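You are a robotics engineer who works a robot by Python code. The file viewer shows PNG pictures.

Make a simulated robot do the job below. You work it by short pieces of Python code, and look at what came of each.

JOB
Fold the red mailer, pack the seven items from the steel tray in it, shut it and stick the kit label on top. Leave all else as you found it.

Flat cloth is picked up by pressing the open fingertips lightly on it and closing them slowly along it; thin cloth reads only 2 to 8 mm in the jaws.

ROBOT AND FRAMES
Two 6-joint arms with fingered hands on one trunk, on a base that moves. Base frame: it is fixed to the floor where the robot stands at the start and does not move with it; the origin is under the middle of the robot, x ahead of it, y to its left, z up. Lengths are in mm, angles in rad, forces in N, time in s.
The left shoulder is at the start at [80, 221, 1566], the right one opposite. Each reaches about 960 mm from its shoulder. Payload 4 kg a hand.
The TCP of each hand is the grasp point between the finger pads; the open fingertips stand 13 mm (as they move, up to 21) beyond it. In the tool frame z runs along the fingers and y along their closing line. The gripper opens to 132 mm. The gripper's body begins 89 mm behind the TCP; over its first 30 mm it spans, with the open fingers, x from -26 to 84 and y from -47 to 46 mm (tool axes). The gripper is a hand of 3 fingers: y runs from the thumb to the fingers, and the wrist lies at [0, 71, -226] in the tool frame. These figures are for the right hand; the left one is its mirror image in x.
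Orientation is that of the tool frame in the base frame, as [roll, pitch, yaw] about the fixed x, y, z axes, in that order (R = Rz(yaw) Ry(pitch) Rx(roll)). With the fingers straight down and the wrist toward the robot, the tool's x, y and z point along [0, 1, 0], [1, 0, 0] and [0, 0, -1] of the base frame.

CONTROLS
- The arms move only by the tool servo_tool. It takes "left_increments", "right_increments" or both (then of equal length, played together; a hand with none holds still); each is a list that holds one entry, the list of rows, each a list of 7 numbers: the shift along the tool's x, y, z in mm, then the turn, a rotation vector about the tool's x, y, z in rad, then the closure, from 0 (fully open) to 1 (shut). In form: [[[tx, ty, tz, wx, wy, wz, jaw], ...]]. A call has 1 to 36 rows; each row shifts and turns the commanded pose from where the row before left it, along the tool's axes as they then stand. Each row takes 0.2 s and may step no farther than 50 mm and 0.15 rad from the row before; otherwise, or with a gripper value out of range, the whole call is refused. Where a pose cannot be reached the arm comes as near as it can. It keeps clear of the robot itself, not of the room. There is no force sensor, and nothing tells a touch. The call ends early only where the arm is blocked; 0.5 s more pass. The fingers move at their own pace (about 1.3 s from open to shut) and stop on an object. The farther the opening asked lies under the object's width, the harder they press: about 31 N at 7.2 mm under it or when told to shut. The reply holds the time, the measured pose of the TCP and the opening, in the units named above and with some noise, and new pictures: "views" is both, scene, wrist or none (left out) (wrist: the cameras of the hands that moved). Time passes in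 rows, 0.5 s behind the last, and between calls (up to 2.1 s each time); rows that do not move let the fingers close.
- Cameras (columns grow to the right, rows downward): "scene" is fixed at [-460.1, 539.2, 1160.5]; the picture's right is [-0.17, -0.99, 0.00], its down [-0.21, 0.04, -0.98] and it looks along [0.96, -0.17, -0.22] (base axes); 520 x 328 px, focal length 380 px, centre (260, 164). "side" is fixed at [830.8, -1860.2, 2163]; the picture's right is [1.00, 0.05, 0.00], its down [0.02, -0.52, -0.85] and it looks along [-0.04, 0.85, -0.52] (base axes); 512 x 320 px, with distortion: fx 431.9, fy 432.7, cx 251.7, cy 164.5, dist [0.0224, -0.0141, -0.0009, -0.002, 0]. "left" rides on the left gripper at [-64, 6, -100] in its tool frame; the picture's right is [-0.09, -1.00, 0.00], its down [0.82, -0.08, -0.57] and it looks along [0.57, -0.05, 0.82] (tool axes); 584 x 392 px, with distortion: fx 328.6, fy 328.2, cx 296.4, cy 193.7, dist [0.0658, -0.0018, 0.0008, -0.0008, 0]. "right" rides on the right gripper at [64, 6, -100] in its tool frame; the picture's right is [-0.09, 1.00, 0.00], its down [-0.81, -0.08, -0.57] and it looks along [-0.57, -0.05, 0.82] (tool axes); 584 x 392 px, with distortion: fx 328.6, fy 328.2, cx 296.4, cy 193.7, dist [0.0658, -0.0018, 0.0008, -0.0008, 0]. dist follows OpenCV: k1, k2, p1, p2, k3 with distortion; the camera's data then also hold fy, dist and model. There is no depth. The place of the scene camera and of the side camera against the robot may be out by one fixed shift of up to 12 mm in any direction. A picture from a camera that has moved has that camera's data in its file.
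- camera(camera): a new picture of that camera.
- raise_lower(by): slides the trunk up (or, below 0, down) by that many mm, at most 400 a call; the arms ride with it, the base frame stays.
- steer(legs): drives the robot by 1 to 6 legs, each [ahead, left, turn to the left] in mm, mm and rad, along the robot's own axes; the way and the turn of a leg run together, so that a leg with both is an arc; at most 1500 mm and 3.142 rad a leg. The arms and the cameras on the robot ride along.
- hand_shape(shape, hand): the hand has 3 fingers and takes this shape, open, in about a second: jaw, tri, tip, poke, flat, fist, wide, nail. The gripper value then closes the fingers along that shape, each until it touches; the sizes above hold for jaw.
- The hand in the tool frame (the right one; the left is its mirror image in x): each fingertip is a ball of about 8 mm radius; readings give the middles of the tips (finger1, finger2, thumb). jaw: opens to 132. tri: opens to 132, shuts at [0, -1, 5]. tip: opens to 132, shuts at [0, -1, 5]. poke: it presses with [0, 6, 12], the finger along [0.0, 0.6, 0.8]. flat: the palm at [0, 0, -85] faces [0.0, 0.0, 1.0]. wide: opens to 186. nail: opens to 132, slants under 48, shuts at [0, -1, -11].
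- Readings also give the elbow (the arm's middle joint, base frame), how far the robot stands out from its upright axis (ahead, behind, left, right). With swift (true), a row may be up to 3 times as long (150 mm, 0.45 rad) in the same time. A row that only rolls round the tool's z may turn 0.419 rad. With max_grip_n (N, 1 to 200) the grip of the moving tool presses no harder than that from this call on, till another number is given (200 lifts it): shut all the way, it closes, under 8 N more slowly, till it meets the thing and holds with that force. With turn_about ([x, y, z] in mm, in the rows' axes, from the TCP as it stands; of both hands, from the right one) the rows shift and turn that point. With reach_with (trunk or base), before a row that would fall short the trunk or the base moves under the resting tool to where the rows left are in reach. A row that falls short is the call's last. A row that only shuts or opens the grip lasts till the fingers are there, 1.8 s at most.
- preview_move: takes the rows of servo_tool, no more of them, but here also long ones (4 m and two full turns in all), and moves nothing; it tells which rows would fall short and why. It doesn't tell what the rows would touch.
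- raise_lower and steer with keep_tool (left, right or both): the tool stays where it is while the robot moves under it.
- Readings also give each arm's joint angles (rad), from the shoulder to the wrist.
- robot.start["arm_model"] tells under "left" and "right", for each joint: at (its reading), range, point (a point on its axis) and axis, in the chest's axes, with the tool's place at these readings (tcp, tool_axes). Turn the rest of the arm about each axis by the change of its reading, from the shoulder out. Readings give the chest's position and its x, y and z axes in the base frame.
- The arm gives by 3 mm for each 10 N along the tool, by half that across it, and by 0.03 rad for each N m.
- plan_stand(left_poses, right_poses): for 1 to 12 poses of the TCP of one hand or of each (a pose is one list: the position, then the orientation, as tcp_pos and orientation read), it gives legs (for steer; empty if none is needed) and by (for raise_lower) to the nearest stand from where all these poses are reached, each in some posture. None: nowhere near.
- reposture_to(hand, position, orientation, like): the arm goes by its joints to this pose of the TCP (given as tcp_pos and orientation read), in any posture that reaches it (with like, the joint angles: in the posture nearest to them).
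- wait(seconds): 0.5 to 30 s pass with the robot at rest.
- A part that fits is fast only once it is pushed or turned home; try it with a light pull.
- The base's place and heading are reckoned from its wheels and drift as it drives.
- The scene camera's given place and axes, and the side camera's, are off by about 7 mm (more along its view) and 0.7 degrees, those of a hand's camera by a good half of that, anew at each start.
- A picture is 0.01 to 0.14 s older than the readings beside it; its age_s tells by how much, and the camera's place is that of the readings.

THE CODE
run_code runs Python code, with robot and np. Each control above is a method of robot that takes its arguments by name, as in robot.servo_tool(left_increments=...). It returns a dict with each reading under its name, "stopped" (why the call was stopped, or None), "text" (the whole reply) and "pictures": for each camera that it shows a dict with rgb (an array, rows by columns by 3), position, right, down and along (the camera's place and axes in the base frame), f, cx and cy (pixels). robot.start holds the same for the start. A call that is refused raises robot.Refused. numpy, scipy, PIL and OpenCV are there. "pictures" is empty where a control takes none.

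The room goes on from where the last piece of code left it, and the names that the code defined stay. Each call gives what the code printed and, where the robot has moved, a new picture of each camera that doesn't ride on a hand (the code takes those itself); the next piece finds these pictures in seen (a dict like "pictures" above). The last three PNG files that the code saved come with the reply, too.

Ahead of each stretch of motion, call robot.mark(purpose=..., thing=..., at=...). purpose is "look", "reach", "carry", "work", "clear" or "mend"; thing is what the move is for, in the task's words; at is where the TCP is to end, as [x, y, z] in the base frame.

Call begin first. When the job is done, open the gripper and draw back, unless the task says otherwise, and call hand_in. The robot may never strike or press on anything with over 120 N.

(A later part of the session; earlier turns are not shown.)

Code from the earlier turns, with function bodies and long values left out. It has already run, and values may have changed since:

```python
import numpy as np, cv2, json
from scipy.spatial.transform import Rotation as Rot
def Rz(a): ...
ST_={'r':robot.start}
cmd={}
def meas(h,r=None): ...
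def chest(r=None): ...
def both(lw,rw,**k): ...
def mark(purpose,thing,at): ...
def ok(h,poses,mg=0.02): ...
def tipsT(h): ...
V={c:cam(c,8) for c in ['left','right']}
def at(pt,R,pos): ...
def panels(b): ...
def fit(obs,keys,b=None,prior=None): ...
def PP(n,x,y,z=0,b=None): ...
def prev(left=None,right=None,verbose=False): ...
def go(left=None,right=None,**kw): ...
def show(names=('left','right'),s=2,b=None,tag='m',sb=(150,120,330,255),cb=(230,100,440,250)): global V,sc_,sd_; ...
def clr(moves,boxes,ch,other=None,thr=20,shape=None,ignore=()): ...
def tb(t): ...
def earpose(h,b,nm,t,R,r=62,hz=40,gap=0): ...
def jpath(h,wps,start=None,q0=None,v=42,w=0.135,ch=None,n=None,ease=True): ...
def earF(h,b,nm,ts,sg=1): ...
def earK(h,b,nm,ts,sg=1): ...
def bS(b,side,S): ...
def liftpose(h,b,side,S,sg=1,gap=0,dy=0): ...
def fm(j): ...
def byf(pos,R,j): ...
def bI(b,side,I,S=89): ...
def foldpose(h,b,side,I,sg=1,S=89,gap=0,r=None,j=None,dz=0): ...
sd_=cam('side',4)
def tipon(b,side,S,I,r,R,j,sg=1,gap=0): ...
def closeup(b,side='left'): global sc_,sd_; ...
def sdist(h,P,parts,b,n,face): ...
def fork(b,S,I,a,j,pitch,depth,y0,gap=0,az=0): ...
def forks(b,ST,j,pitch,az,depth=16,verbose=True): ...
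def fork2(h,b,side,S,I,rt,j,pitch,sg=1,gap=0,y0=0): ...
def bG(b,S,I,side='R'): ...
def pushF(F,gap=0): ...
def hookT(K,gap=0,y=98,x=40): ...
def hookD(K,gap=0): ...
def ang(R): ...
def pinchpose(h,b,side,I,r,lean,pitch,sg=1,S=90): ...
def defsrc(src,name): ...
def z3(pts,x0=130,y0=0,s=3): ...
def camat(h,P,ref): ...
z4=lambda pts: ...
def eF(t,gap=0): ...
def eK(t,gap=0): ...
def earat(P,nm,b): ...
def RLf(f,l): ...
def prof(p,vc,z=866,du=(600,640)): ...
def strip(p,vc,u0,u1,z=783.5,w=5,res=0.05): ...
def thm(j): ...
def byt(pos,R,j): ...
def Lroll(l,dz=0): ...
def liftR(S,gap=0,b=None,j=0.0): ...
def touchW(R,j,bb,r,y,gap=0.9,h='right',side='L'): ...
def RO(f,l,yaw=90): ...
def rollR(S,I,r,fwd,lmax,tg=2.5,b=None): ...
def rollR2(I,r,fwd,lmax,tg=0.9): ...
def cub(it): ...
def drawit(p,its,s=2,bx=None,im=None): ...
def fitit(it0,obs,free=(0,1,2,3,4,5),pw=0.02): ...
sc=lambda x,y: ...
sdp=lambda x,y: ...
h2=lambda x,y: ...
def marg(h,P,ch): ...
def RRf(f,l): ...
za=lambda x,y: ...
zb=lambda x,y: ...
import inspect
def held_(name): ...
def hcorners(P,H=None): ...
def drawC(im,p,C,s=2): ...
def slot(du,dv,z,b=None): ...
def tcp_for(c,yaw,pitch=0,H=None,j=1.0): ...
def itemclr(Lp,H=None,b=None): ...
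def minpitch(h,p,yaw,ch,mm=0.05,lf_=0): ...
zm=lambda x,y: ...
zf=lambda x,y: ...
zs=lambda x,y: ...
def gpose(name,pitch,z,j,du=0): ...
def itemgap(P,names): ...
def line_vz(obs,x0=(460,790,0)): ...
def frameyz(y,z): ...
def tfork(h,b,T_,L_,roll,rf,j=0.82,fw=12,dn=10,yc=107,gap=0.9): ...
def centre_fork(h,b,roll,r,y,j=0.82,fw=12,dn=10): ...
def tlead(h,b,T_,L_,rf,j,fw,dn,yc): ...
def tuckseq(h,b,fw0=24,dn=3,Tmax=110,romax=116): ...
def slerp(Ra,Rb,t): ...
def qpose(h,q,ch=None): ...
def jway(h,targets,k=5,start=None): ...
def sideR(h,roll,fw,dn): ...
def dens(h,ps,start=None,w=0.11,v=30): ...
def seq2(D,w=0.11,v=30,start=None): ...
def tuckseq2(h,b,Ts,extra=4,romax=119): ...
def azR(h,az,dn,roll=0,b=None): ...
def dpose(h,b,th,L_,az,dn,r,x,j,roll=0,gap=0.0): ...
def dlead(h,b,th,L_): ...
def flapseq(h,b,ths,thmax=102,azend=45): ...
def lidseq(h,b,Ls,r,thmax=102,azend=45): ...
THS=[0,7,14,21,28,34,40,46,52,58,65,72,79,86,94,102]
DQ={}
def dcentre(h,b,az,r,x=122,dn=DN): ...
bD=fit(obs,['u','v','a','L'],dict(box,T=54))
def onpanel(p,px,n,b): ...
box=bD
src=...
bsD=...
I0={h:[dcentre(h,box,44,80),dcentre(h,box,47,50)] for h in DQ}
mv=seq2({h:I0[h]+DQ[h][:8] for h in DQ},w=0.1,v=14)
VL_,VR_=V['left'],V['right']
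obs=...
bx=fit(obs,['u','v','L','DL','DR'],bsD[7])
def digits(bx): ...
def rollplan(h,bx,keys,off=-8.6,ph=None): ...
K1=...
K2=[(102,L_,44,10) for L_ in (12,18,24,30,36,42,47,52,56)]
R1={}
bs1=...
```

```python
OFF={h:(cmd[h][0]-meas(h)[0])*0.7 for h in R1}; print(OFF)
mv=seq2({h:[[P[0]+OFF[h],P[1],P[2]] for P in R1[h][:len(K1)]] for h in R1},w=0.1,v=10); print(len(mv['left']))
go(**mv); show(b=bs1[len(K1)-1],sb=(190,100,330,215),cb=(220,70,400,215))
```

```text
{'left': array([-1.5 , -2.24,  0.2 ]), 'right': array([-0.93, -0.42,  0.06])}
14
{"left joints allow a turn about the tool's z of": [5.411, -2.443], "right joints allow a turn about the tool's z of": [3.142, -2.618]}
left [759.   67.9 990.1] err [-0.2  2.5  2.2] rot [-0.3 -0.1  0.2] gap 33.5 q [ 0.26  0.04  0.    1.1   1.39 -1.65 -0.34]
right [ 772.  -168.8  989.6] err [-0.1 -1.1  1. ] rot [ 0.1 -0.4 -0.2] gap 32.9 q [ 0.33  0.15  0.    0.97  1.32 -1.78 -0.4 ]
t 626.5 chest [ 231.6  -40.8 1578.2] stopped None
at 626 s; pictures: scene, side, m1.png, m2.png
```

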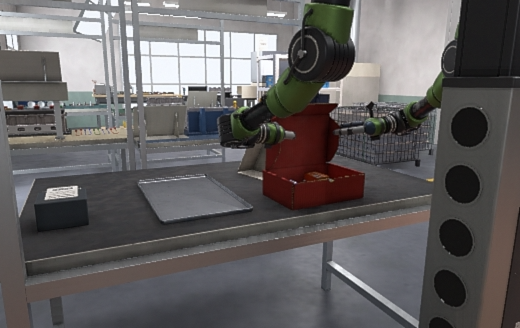

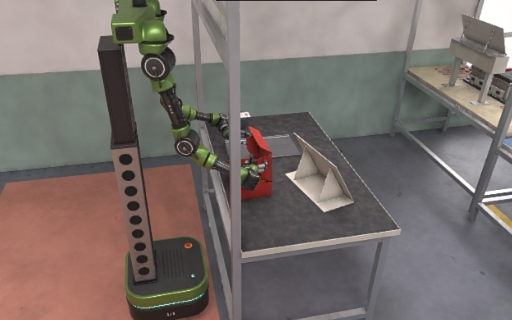

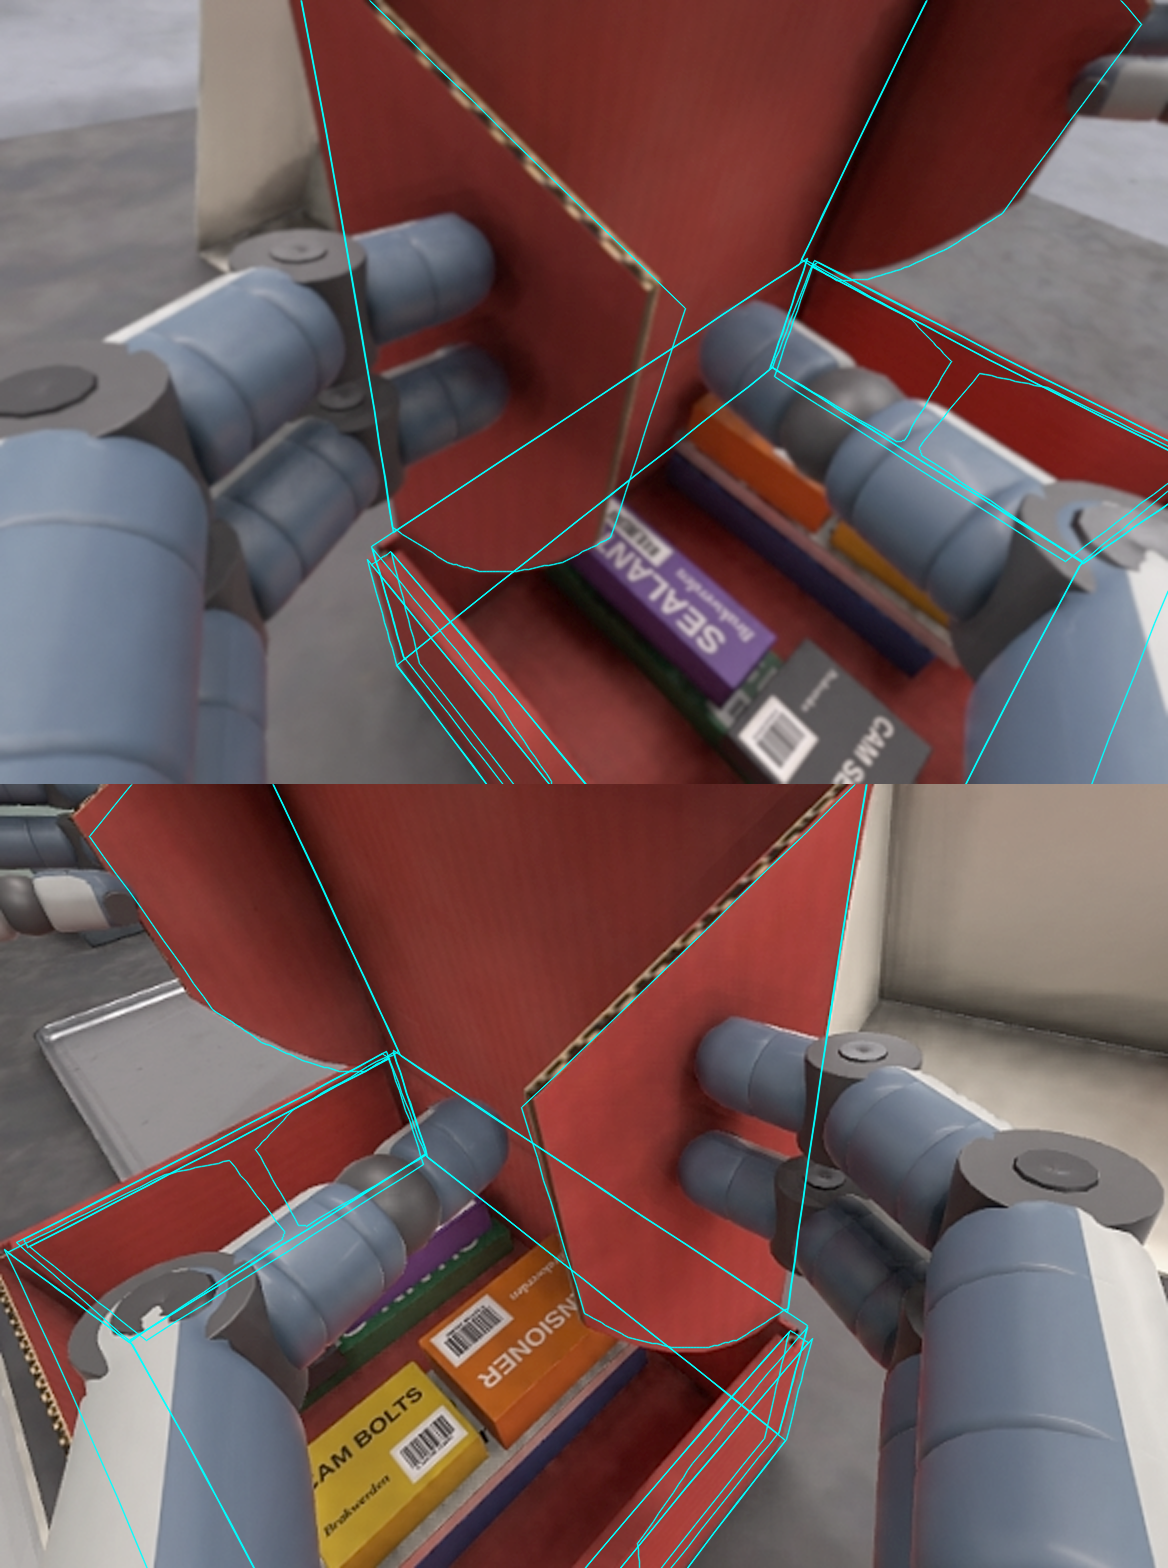

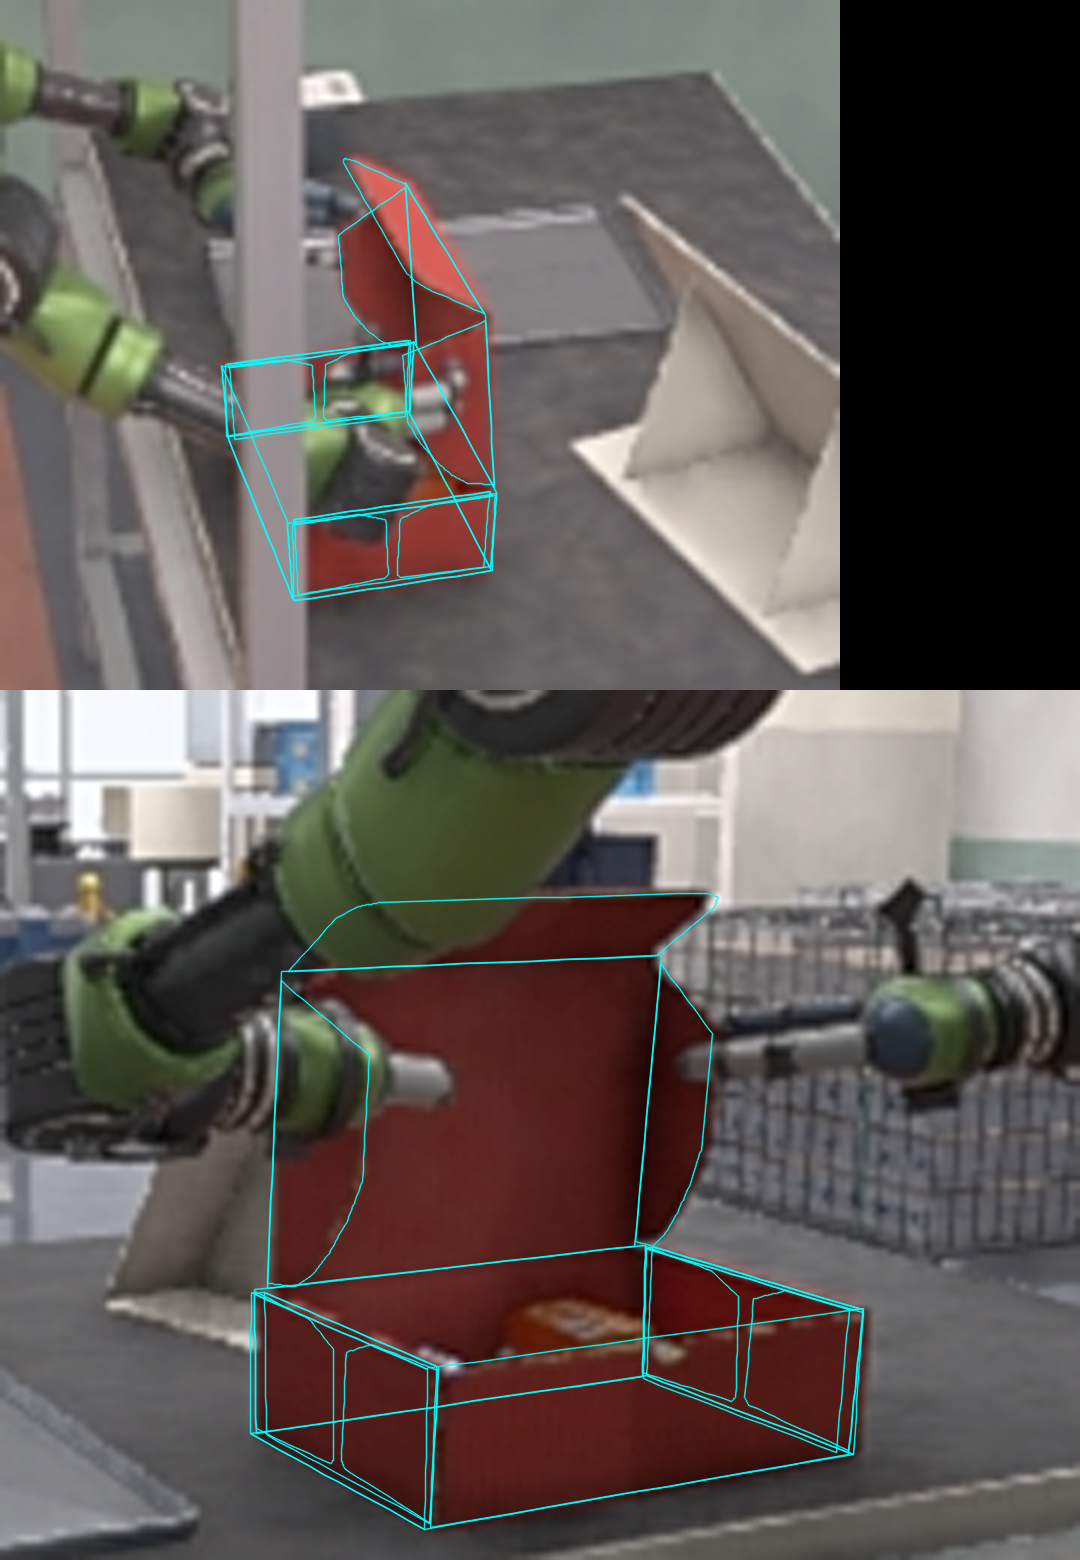

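```python
VL_,VR_=V['left'],V['right']
obs=[(VL_,2,'DR',[(73,-146,0)],[(652,285)]),(VL_,2,'DR',[(0,-174,0),(73,-146,0)],[(385,15),(540,180)]),(VL_,2,'DR',[(73,-80,0),(73,-146,0)],[(606,520)]),(VL_,2,'DL',[(73,146,0)],[(1152,8)]),(VL_,2,'L',[(0,128,0)],[(393,530)]),
(VR_,2,'DL',[(73,146,0)],[(528,306)]),(VR_,2,'DL',[(0,174,0),(73,146,0)],[(835,12),(680,162)]),(VR_,2,'DL',[(73,80,0),(73,146,0)],[(582,520)]),(VR_,2,'DR',[(73,-146,0)],[(76,32)]),(VR_,2,'L',[(0,-128,0)],[(789,526)])]
bx=fit(obs,['u','v','L','DL','DR'],bs1[len(K1)-1]); digits(bx)
K2=[(101.5,L_,44,10) for L_ in (10,15,20,25,30,35,40,45,50,54,57)]
for h in ('left','right'):
    R1[h],bs1,info=rollplan(h,bx,K2); print(info[0],info[-1],(R1[h][0][0]-meas(h)[0]).round(1))
OFF={h:(cmd[h][0]-meas(h)[0])*[0.7,1,0.7] for h in R1}; print(OFF)
```

```text
{'u': 740.1, 'v': -50.1, 'L': 4.5, 'DL': 101.4, 'DR': 99.9} rms px 1.91
left [[39.5, 138.1, -8.7], [46.0, 114.9, -11.5], [84.6, 127.7, 17.3]] finger -0.2 thumb 99.0
right [[37.0, 137.9, -13.8], [41.5, 114.8, -15.1], [83.2, 127.6, 13.0]] finger 3.1 thumb 10.4
(101.5, 10, 0, [39.0, 138.0, -9.0], [86.0, 132.0, 16.0]) (101.5, 57, 0, [39.0, 140.0, -9.0], [78.0, 165.0, 17.0]) [-12.7  -1.5  -4.9]
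(101.5, 10, 0, [37.0, 138.0, -9.0], [84.0, 132.0, 18.0]) (101.5, 57, 0, [37.0, 139.0, -9.0], [76.0, 165.0, 19.0]) [-12.2   4.5  -4.5]
{'left': array([ 0.17, -2.46, -1.54]), 'right': array([ 0.1 ,  1.09, -0.71])}
at 626 s; pictures: none, as the robot has not moved
```

```python
for h,o,th in (('left',-8.3,100),('right',-13.0,101.5)):
    R1[h],bs1,info=rollplan(h,bx,[(th,L_,44,10) for L_ in (10,15,20,25,30,35,40,45,50,54,57)],off=o); R1[h]=[[P[0]+OFF[h],P[1],P[2]] for P in R1[h]]
    print((R1[h][0][0]-cmd[h][0]).round(1))
clr(R1,bs1,chest(),thr=18,ignore=('DL','DR'))
mark('work','lid of the mailer (shut it)',R1['left'][-1][0])
mv=seq2({h:R1[h][:6] for h in R1},w=0.1,v=10); print(len(mv['left']))
go(**mv); show(b=bs1[5],sb=(190,100,330,215),cb=(220,70,400,215))
```

```text
[-13.   -0.8  -4.3]
[-13.    0.2  -4.3]
l.f2tip-sR 14@10 | l.f2tip-IR 14@10 | l.f2tip-SR 15@10 | l.f2tip-FR 16@10 | r.f2tip-sL 16@10 | r.f2tip-IL 16@10 | l.f2-sR 17@10 | r.f2tip-FL 17@10 | r.f2tip-SL 17@10
{'left': ('miss 0.0 margin 0.35', [0.32, 0.02, 0.0, 0.78, 1.32, -1.63, -0.68]), 'right': ('miss 0.0 margin 0.21', [0.42, 0.16, 0.0, 0.6, 1.18, -1.74, -0.76])}
12
{"left joints allow a turn about the tool's z of": [2.443, -2.269], "right joints allow a turn about the tool's z of": [3.316, -2.443]}
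left [696.4  62.8 947.4] err [0.4 0.5 0.6] rot [-0.1 -0.  -0. ] gap 33.1 q [ 0.3  -0.05  0.    1.05  1.35 -1.66 -0.48]
right [ 708.2 -168.6  949.6] err [-0.6  1.2  1.4] rot [-0.  -0.2  0. ] gap 31.9 q [ 0.39  0.06  0.    0.94  1.25 -1.8  -0.53]
t 629.4 chest [ 230.3  -38.8 1579.5] stopped None
at 629 s; pictures: scene, side, m1.png, m2.png
```

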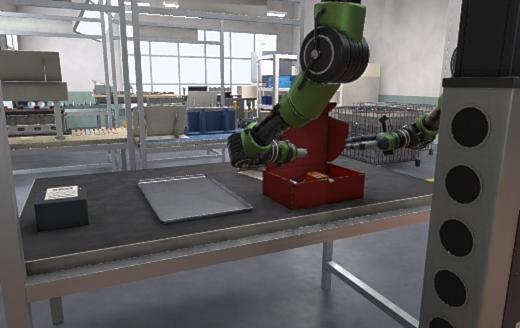

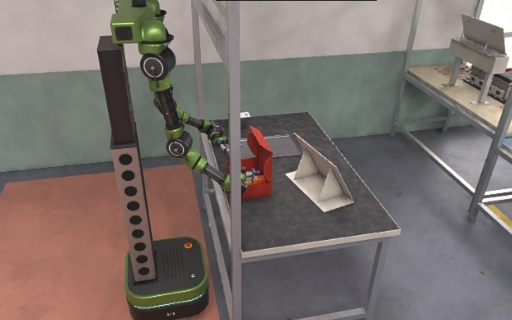

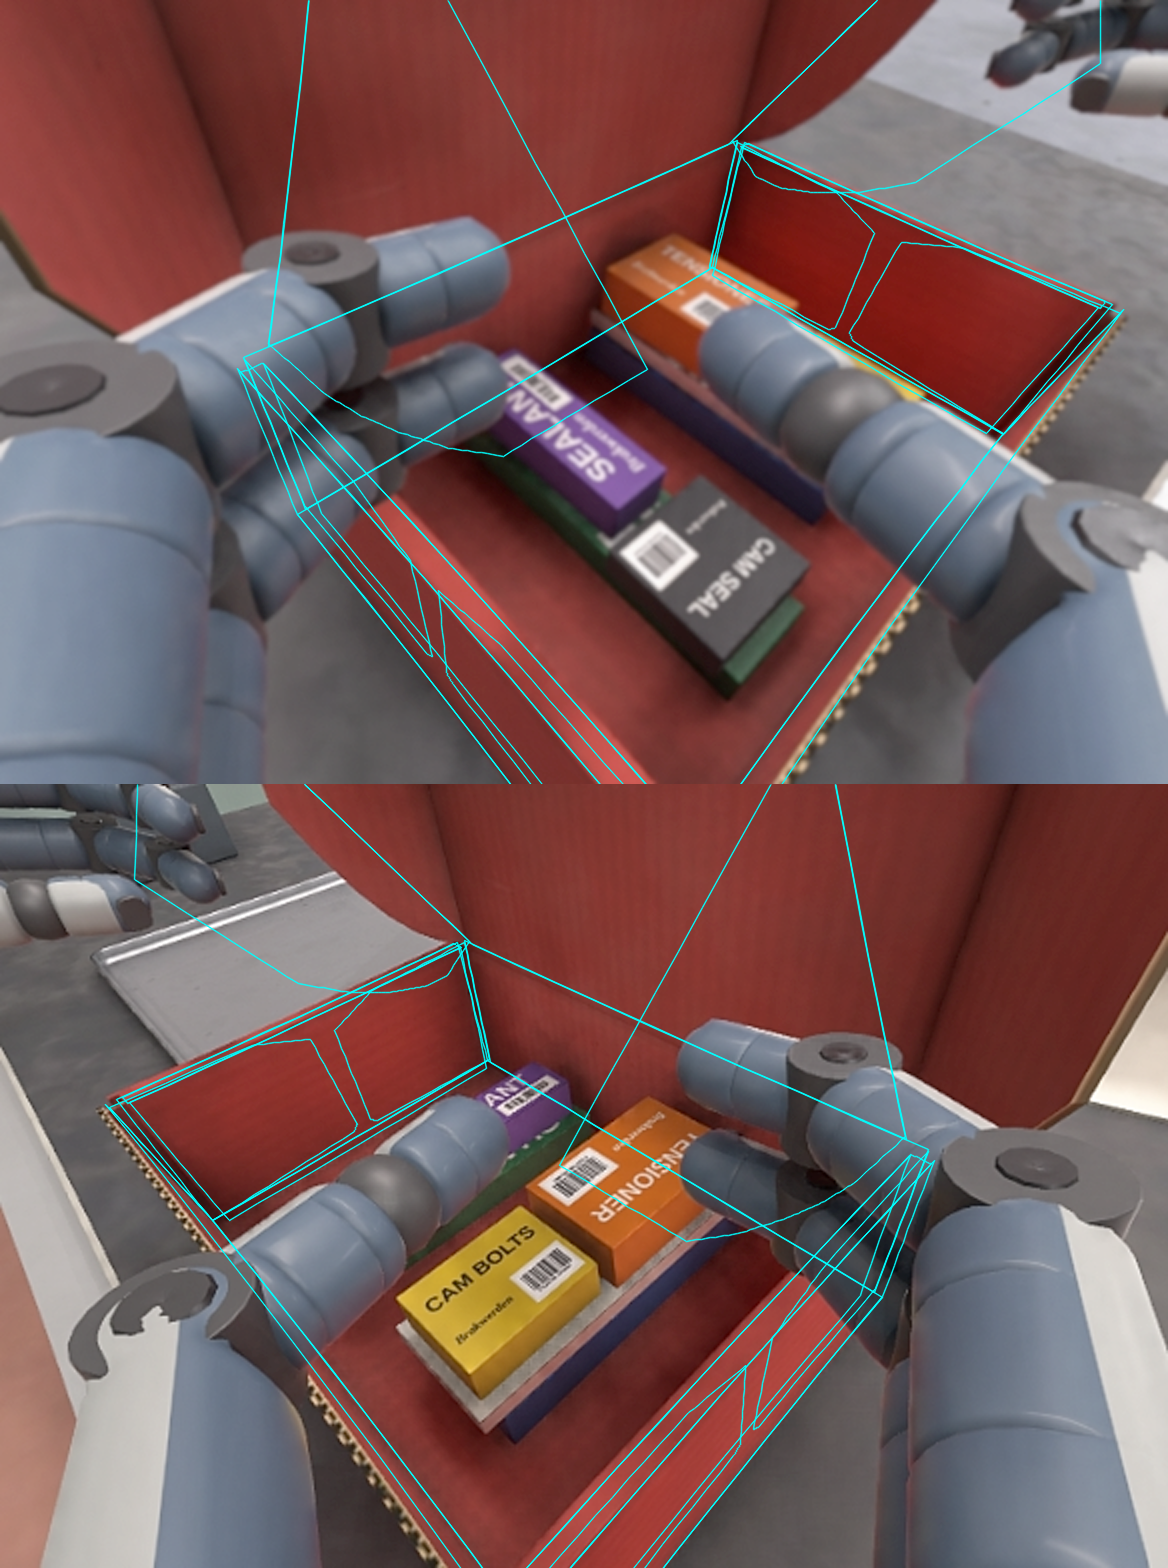

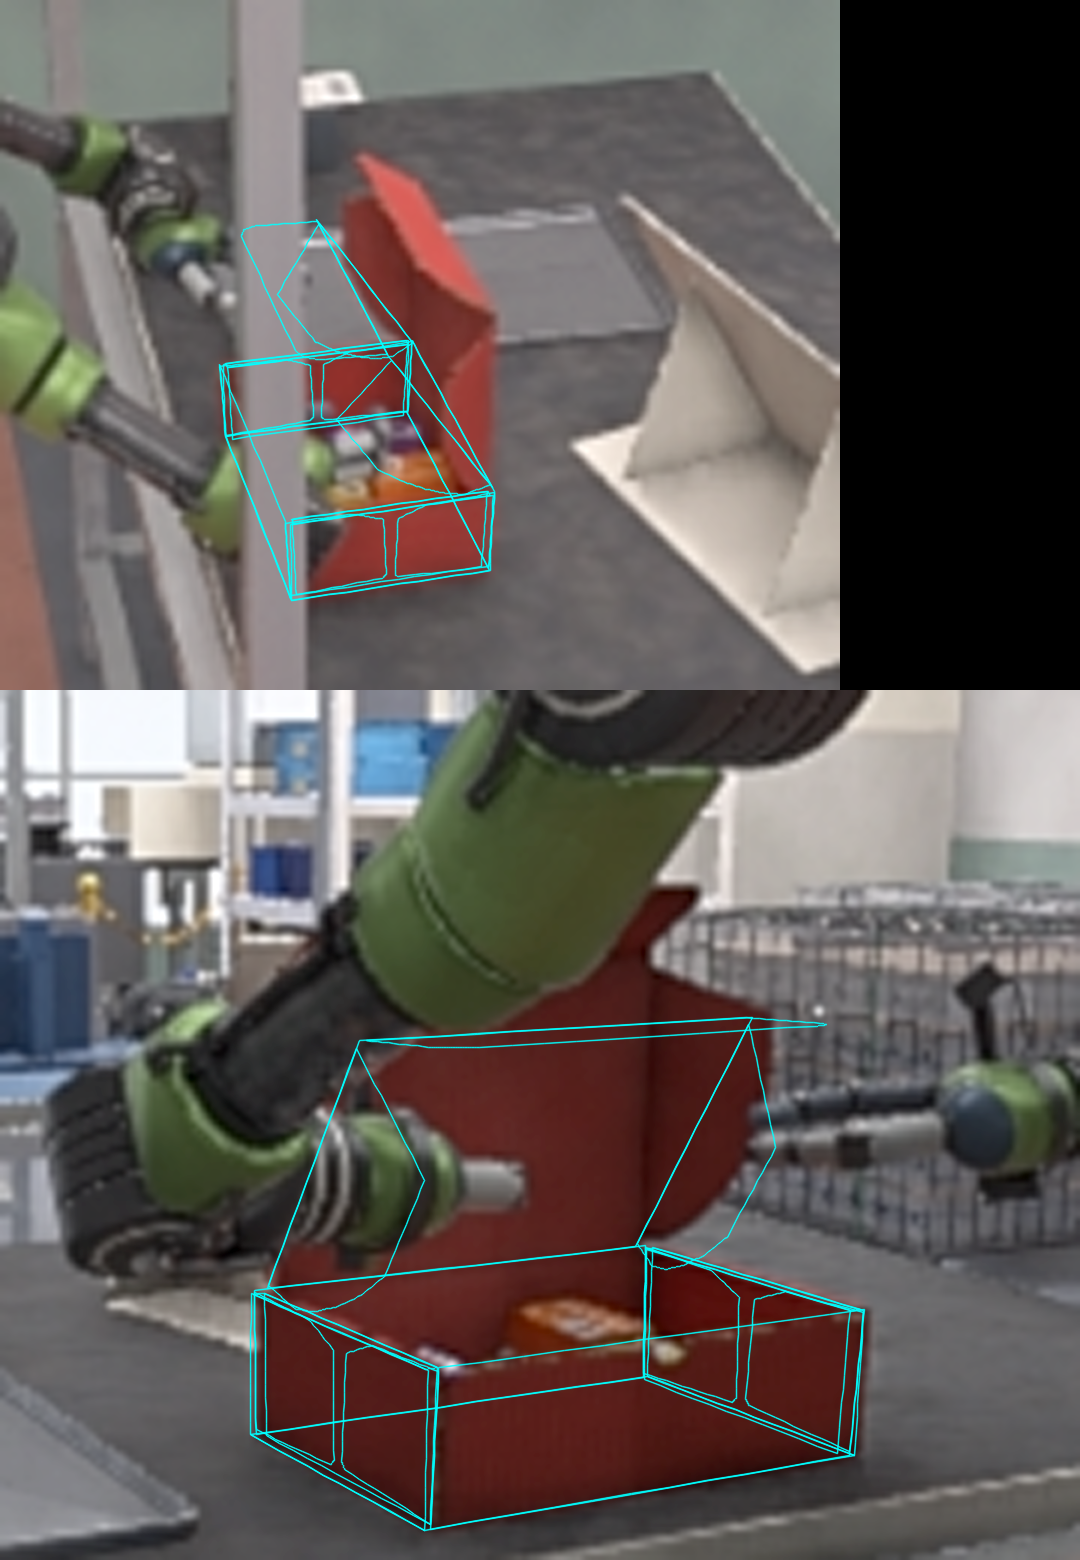

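```python
VL_,VR_=V['left'],V['right']
b0=dict(bx,L=2.5,DL=49,DR=49,T=54)
obs=[(VL_,2,'L',[(0,128,1.5),(170,128,1.5)],[(160,25),(235,230)]),(VL_,2,'DR',[(73,-68,0)],[(40,287)]),(VL_,2,'DR',[(73,-80,0),(73,-146,0)],[(2,220)]),(VL_,2,'L',[(0,-128,1.5),(170,-128,1.5)],[(770,10),(745,120)]),(VL_,2,'L',[(0,-128,0)],[(736,142)]),
(VR_,2,'L',[(0,-128,1.5),(170,-128,1.5)],[(1012,12),(945,240)]),(VR_,2,'DL',[(73,80,0),(73,146,0)],[(1165,180),(1095,315)]),(VR_,2,'L',[(0,128,1.5),(170,128,1.5)],[(433,10),(460,140)]),(VR_,2,'L',[(0,128,0)],[(466,157)])]
bx=fit(obs,['u','v','L','DL','DR'],b0)
show(b=bx,sb=(190,100,330,215),cb=(220,70,400,215))
```

```text
{'u': 733.7, 'v': -51.1, 'L': -5.0, 'DL': 52.2, 'DR': 51.2} rms px 2.51
at 629 s; pictures: m1.png, m2.png
```

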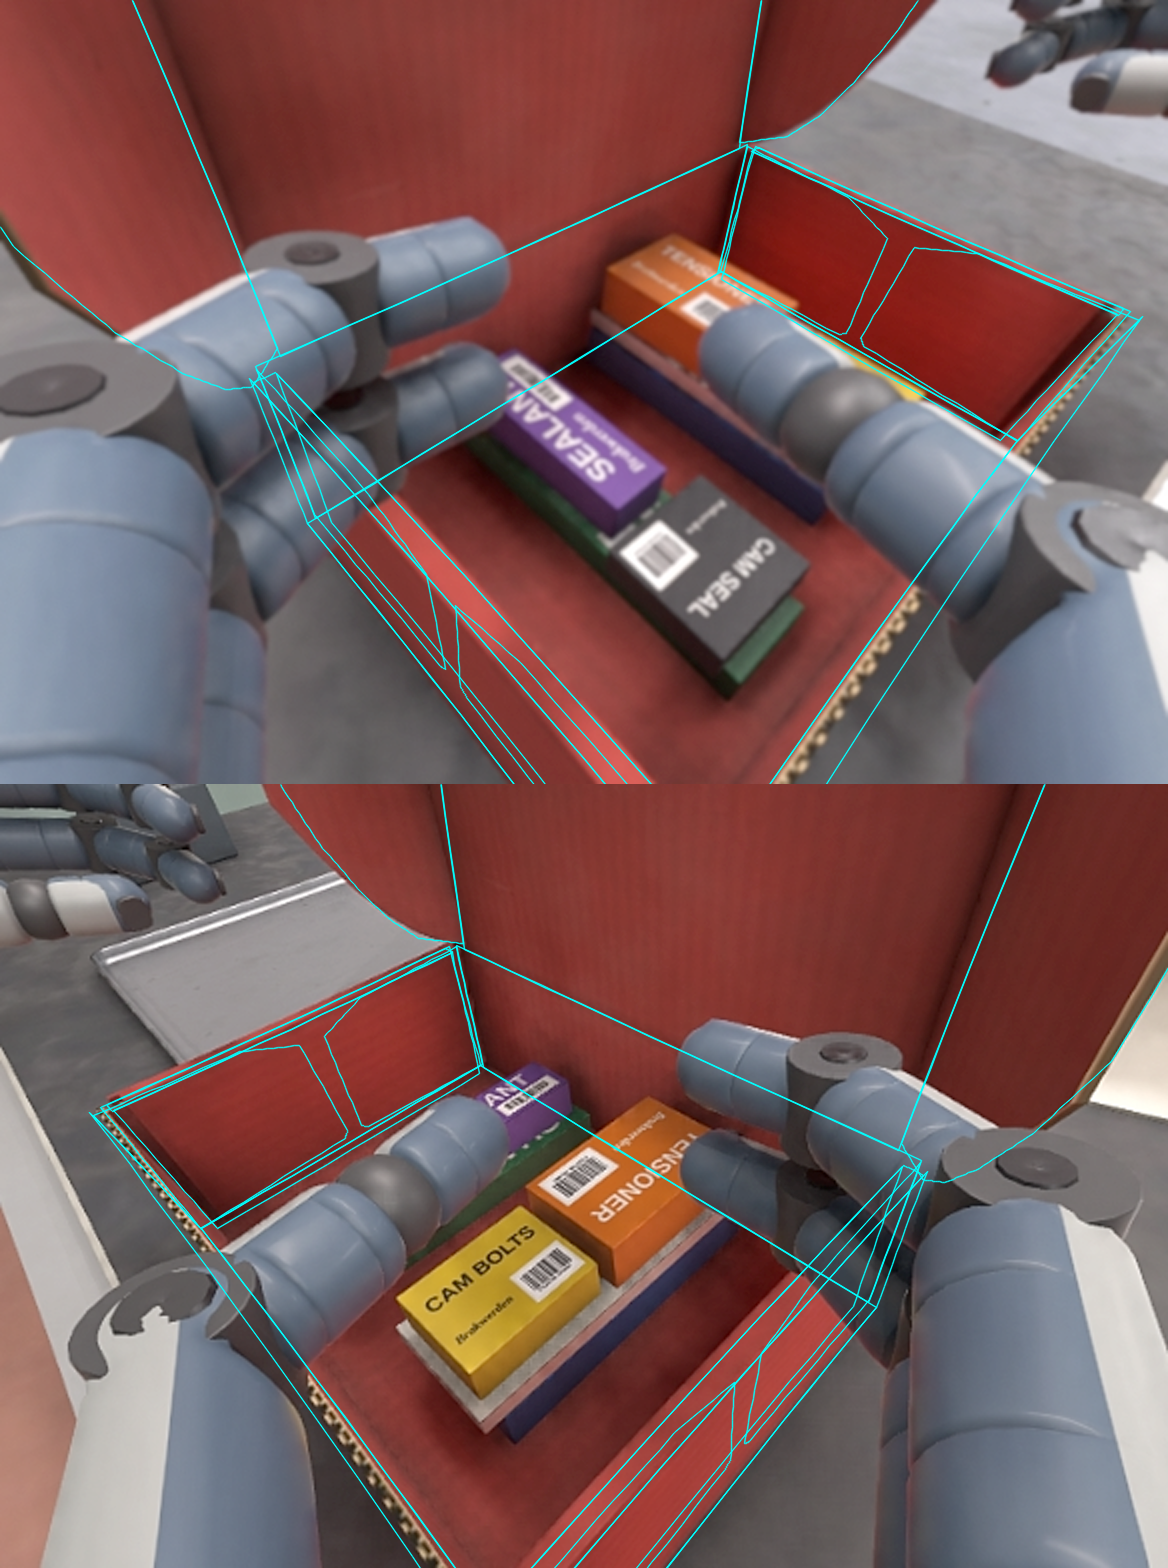

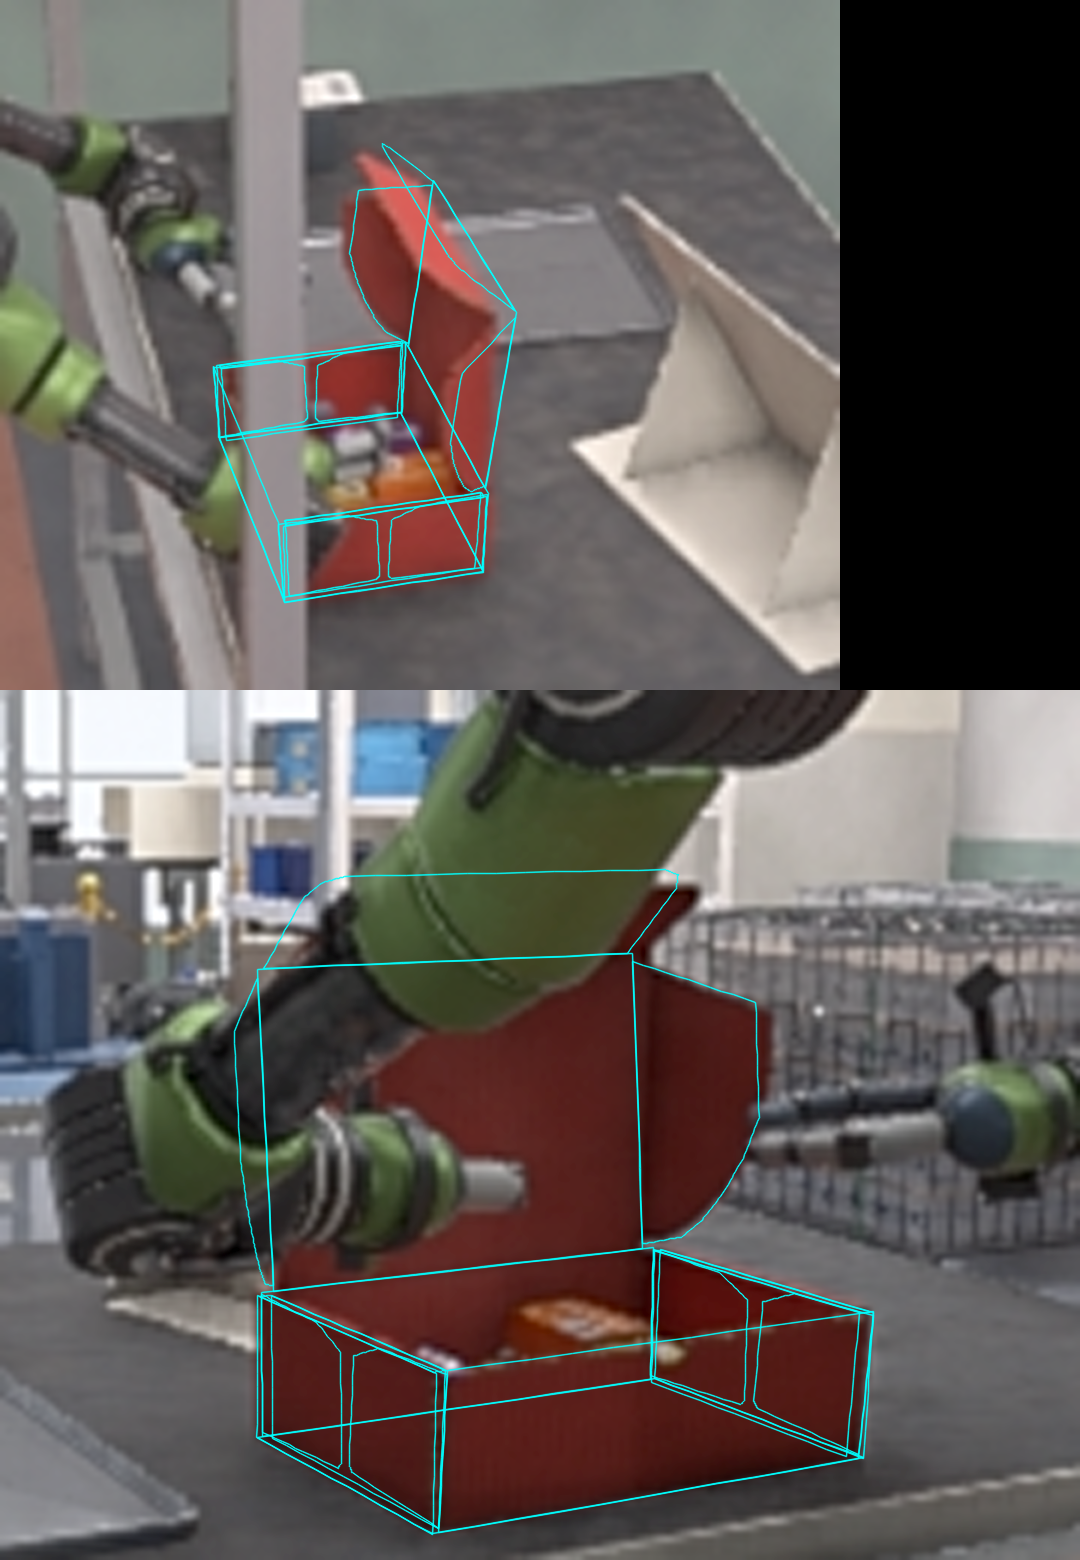

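```python
ss=(6,190,100); b0=dict(box,L=2.5,DL=49,DR=49,T=54); b0['c']=np.array([740.6,-50.5,782.])
obs=[(sd_,ss,'L',[(179,-128,0)],[(497,314)]),(sd_,ss,'L',[(179,128,0)],[(418,184)]),(sd_,ss,'T',[(72,118,0)],[(360,157)]),(sd_,ss,'DR',[(73,-146,0)],[(345,203)]),(sd_,ss,'DL',[(73,146,0)],[(446,378)]),
(VL_,2,'DR',[(73,-68,0)],[(40,287)]),(VL_,2,'DR',[(73,-80,0),(73,-146,0)],[(2,220)]),(VR_,2,'DL',[(73,80,0),(73,146,0)],[(1165,180),(1095,315)]),(VR_,2,'DL',[(73,68,0)],[(1082,322)])]
bx=fit(obs,['L','DL','DR','T'],b0); box=bx
def straddle(h,b,az,dn,roll,j,r,x,th=101,L_=None):
    n='DR' if h=='left' else 'DL'; sg=1 if h=='left' else -1; bb=dict(b,DL=th,DR=th,L=b['L'] if L_ is None else L_); R=azR(h,az,dn,roll,b)
    P=[at(thm(j),R,PP(n,r,-sg*x,-8.8,bb)),R,j]; M_=panels(bb)['T'][0]
    fl=[(((P[0]+R@(fm(j)+[s*12,0,0]))-M_[:3,3])@M_[:3,:3])*[1,sg,1] for s in (-1,1)]
    return P,bb,fl,sdist(h,P,('th',),bb,n,-1),min(sdist(h,P,('f1tip','f2tip','f1','f2'),bb,m,-1) for m in ('T',))
for az,dn,roll,j in ((10,25,60,0.55),(10,30,65,0.55),(15,30,60,0.55),(5,25,65,0.55),(10,25,70,0.55)):
    P,bb,fl,d1,d2=straddle('left',box,az,dn,roll,j,42,130,L_=4)
    Pi,bi,_,d0,_=straddle('left',box,az,dn,roll,j,49,130,th=50,L_=3)
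    print(az,dn,roll,j,[f.round(0).tolist() for f in fl],round(d1,1),round(d2,1),'start',round(d0,1),['%.0f/%.2f el %.2f'%(lambda r:(r[0],r[1],r[2][3]))(marg(h,straddle(h,box,az,dn,roll,j,49,130,th=40,L_=3)[0],chest())) for h in ('left','right')])
```

```text
{'L': -2.8, 'DL': 52.4, 'DR': 51.7, 'T': 69.1} rms px 1.52
10 25 60 0.55 [[12.0, 102.0, -12.0], [-10.0, 111.0, -8.0]] 17.2 2.4 start 4.8 ['0/0.21 el 1.02', '0/0.24 el 0.81']
10 30 65 0.55 [[17.0, 95.0, -9.0], [-5.0, 103.0, -7.0]] 17.7 -0.3 start 6.0 ['0/0.21 el 1.13', '0/0.23 el 0.97']
15 30 60 0.55 [[8.0, 100.0, -10.0], [-13.0, 111.0, -6.0]] 16.8 0.7 start 3.3 ['0/0.20 el 1.14', '0/0.21 el 0.98']
5 25 65 0.55 [[21.0, 98.0, -11.0], [-2.0, 104.0, -9.0]] 17.8 -0.2 start 7.4 ['0/0.23 el 1.00', '0/0.26 el 0.79']
10 25 70 0.55 [[25.0, 99.0, -11.0], [3.0, 106.0, -11.0]] 17.6 1.5 start 6.8 ['0/0.27 el 1.14', '0/0.28 el 0.97']
at 629 s; pictures: none, as the robot has not moved
```

```python
bx=fit(obs[:3],['L','T'],b0); bx=fit(obs[3:],['DL','DR'],bx); box=bx
show(b=bx,sb=(190,100,330,215),cb=(220,70,400,215))
```

```text
{'L': 2.2, 'T': 57.5} rms px 0.24
{'DL': 51.1, 'DR': 50.0} rms px 5.48
at 629 s; pictures: m1.png, m2.png
```

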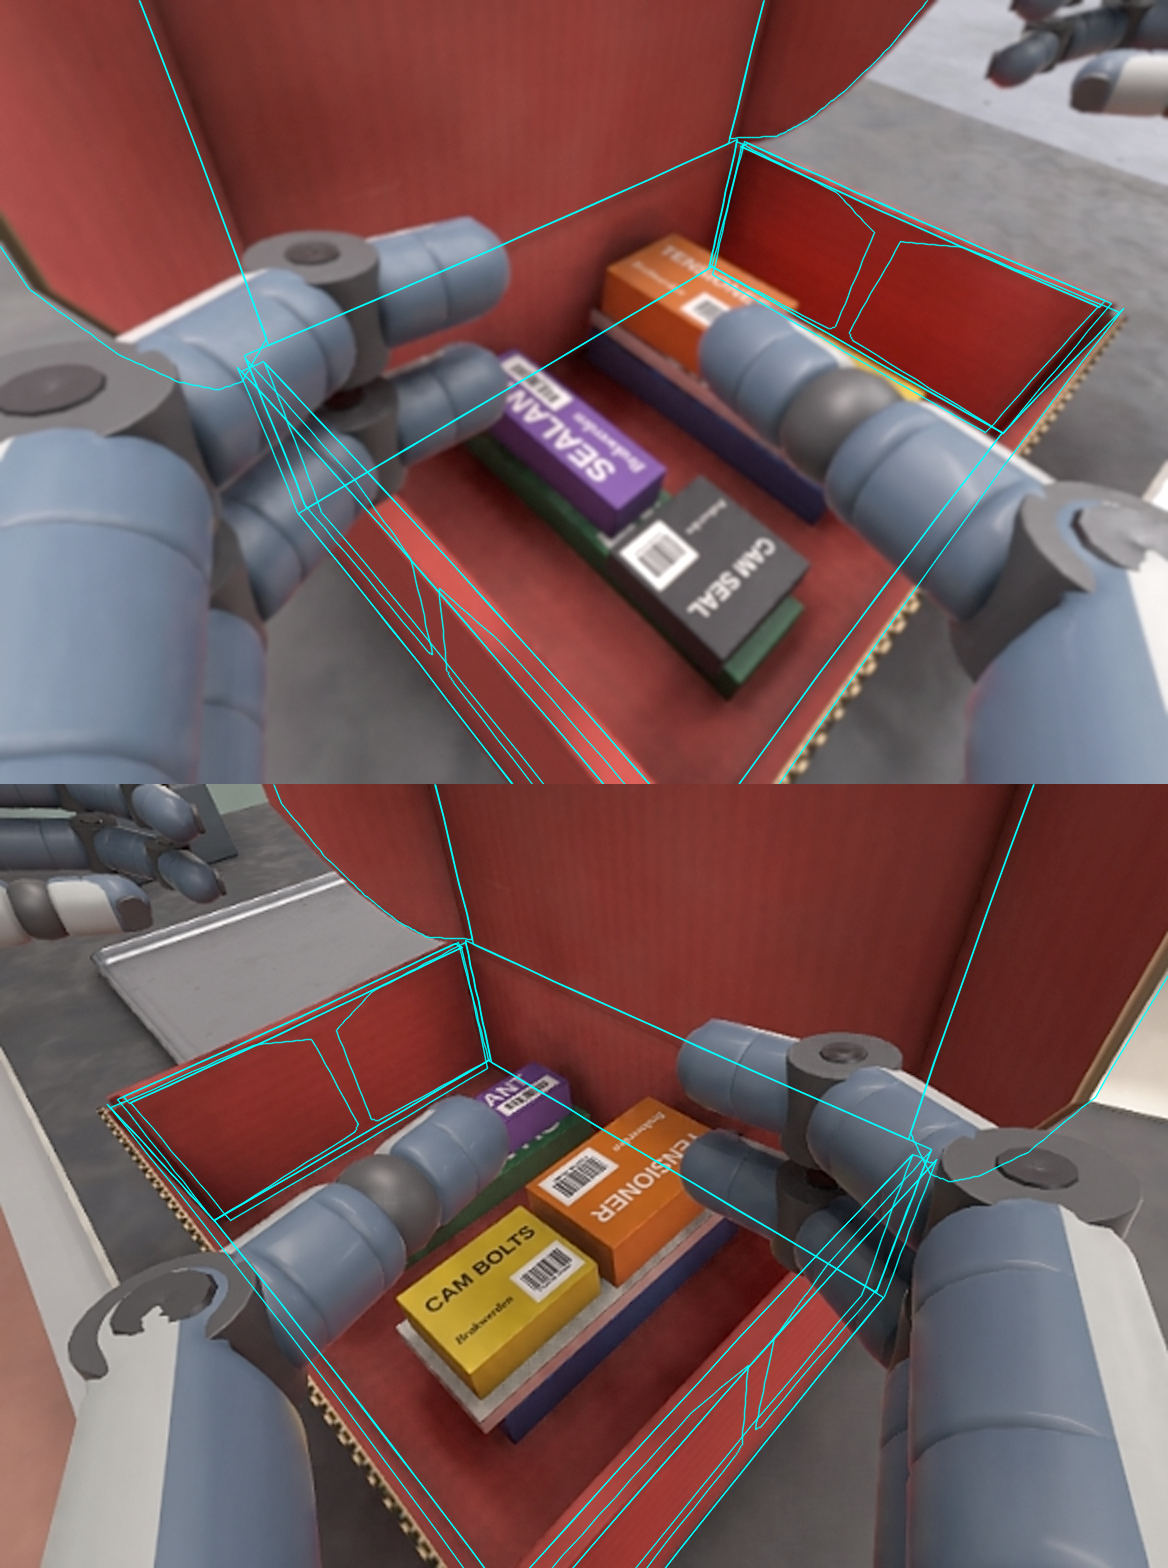

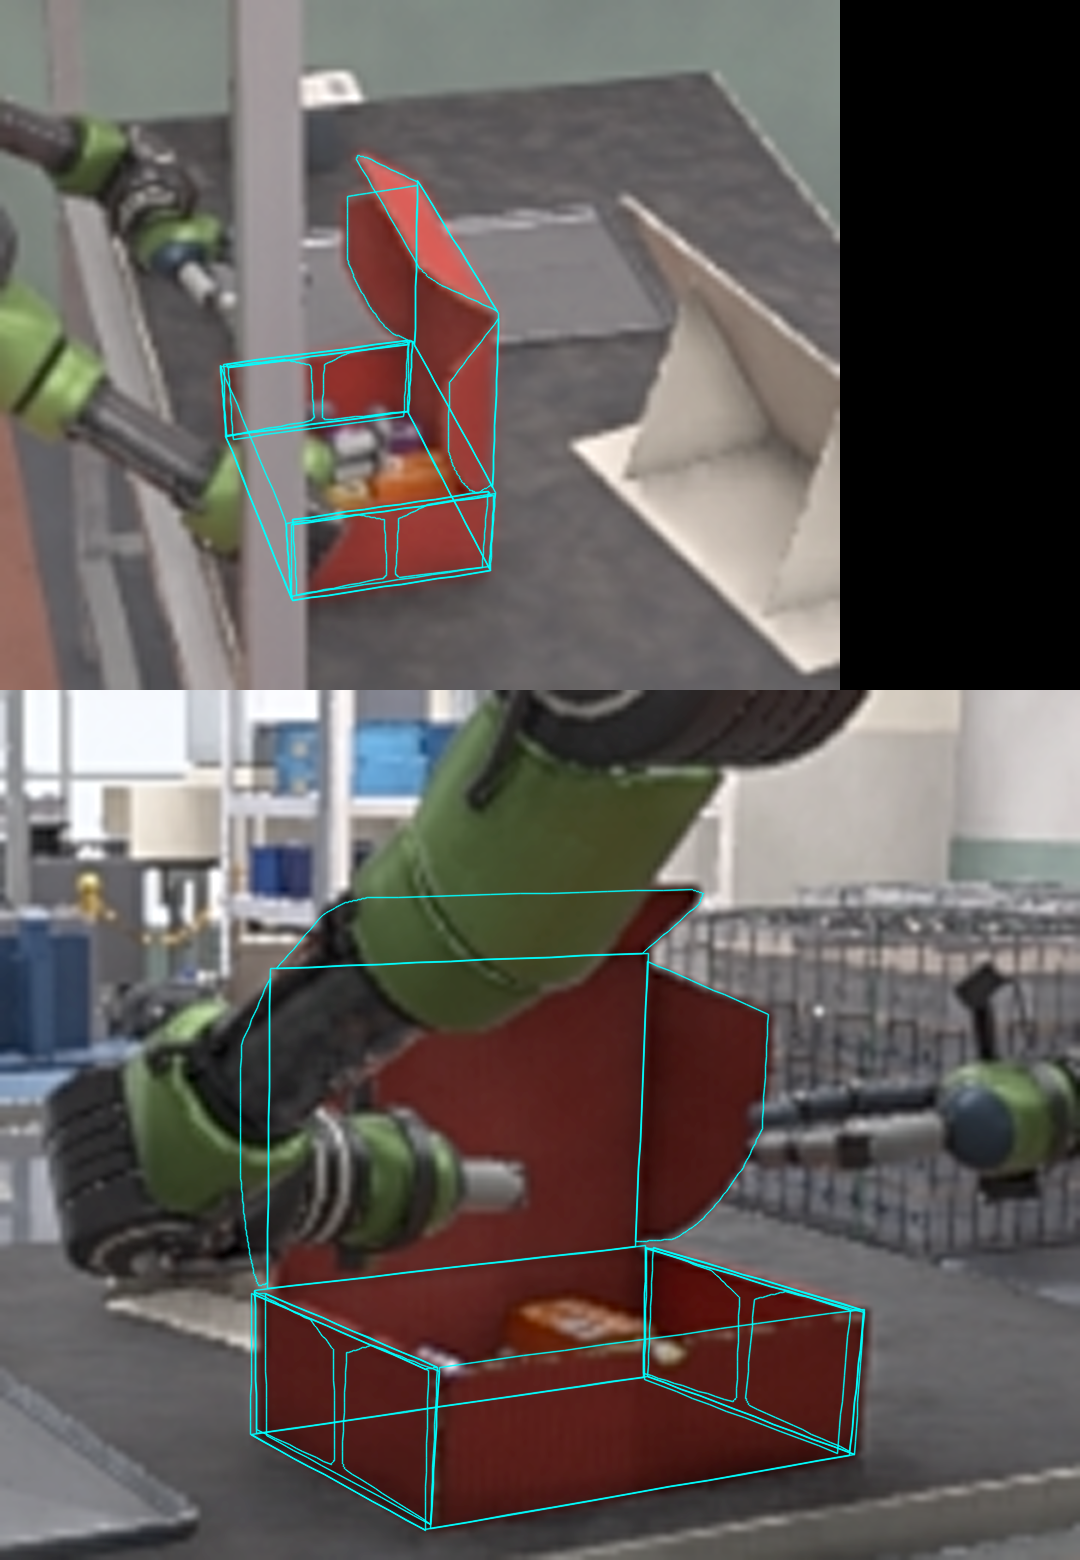

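```python
box=dict(box,L=1.2,T=56,DL=51,DR=51); JS=0.55; SA=(8,25,68)
def lidrot(P,b,dL):
    M0_=panels(b)['L'][0]; M1=panels(dict(b,L=b['L']+dL))['L'][0]; X=M1@np.linalg.inv(M0_); return [X[:3,:3]@P[0]+X[:3,3],X[:3,:3]@P[1],P[2]]
S1={};S2_={};W={}
TH1=[44,51,58,65,72,79,86,94,102]
for h,sg in (('left',1),('right',-1)):
    o=[straddle(h,box,*SA,JS,49-8*np.radians(max(0,th-51)),132,th=th,L_=np.interp(th,[51,70],[1.2,4])) for th in TH1]
    S1[h]=[x[0] for x in o]; bsS=[dict(x[1],DL=max(51,th),DR=max(51,th)) for x,th in zip(o,TH1)]
    print([(th,round(x[3]),round(x[4])) for th,x in zip(TH1,o)],[f.round(0).tolist() for f in o[-1][2]])
    S2_[h]=[lidrot(S1[h][-1],bsS[-1],dL) for dL in range(5,56,5)]; bsL=[dict(bsS[-1],L=4+dL) for dL in range(5,56,5)]
    ev=Rz(box['a']+180)@np.array([0,sg,0.]); eu=Rz(box['a']+180)@np.array([1.,0,0]); p,R,j=cmd[h]; Hh=straddle(h,box,*SA,JS,52,132,th=30,L_=1.2)[0]
    W[h]=[[p+ev*70+eu*10+[0,0,25],slerp(R,Hh[1],0.3),0.68],[Hh[0]+ev*28-eu*40,slerp(R,Hh[1],0.85),JS],Hh]
mv=both(W['left'],W['right'],v=38)
print(len(mv['left']),prev(**mv),[ok(h,mv[h]) for h in mv]); clr(mv,[box],chest(),thr=22)
clr(S1,bsS,chest(),thr=14); clr(S2_,bsL,chest(),thr=25)
```

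```text
[(44, 5, 99), (51, 7, 99), (58, 9, 4), (65, 11, 0), (72, 13, -1), (79, 15, -2), (86, 16, -3), (94, 17, -3), (102, 18, -2)] [[27.0, 98.0, -7.0], [4.0, 105.0, -11.0]]
[(44, 5, 99), (51, 7, 99), (58, 9, 4), (65, 11, 0), (72, 13, -1), (79, 15, -2), (86, 16, -3), (94, 17, -3), (102, 18, -2)] [[4.0, 105.0, -11.0], [27.0, 98.0, -7.0]]
13 True [True, True]
l.thtip-DR 15@10 | r.thtip-DL 16@11 | r.f2tip-DL 17@6 | l.f1tip-L 18@12 | r.f1tip-L 18@12 | l.f1tip-T 20@12 | l.f2tip-DR 20@6 | r.f1tip-T 20@12
{'left': ('miss 0.0 margin 0.08', [0.22, 0.44, 0.0, 1.04, 0.45, -1.75, -1.35]), 'right': ('miss 0.0 margin 0.05', [0.25, 0.56, 0.0, 0.83, 0.42, -1.72, -1.48])}
l.f1tip-T -1@8 | l.thtip-DR -1@6 | r.f1tip-T -1@8 | l.f2tip-L 0@6 | r.f2tip-L 0@6 | r.thtip-DL 0@8 | l.f2tip-T 3@7 | r.f2tip-T 3@7 | l.th-DR 8@1 | r.th-DL 8@1 | l.f2tip-DR 9@4 | r.f2tip-DL 9@4
{'left': ('miss 0.0 margin 0.23', [0.13, 0.32, 0.0, 1.22, 0.48, -1.76, -1.24]), 'right': ('miss 0.0 margin 0.23', [0.17, 0.4, 0.0, 1.08, 0.45, -1.77, -1.37])}
l.f1tip-T -1@10 | l.thtip-DR -1@0 | r.f1tip-T -1@10 | r.thtip-DL 0@10 | l.f2tip-L 1@10 | r.f2tip-L 1@10 | l.f2tip-T 3@0 | r.f2tip-T 3@0 | l.f1-T 15@10 | r.f1-T 15@10 | l.f1tip-L 17@10 | r.f1tip-L 17@10 | l.f2-L 18@10 | l.th-DR 18@0 | l.th-SR 18@10 | l.th-sR 18@10 | r.f2-L 18@10 | r.th-DL 18@0 | r.th-SL 18@10 | r.th-sL 18@10 | l.f2-T 19@10 | r.f2-T 19@10 | l.f2tip-DR 20@0 | l.thtip-SR 20@10 | l.thtip-sR 20@10 | l.th-FR 20@10 | r.f2tip-DL 20@0 | r.thtip-SL 20@10 | r.thtip-sL 20@10 | r.th-FL 20@10 | r.th-IL 20@10 | l.th-IR 21@10 | l.thtip-FR 22@10 | r.thtip-FL 22@10 | r.thtip-IL 22@10 | l.thtip-IR 23@10
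{'left': ('miss 0.0 margin 0.30', [0.22, -0.22, 0.0, 1.35, 1.01, -0.74, -2.27]), 'right': ('miss 0.0 margin 0.28', [0.36, -0.13, 0.0, 1.26, 1.01, -0.91, -2.4])}
at 629 s; pictures: scene, side
```

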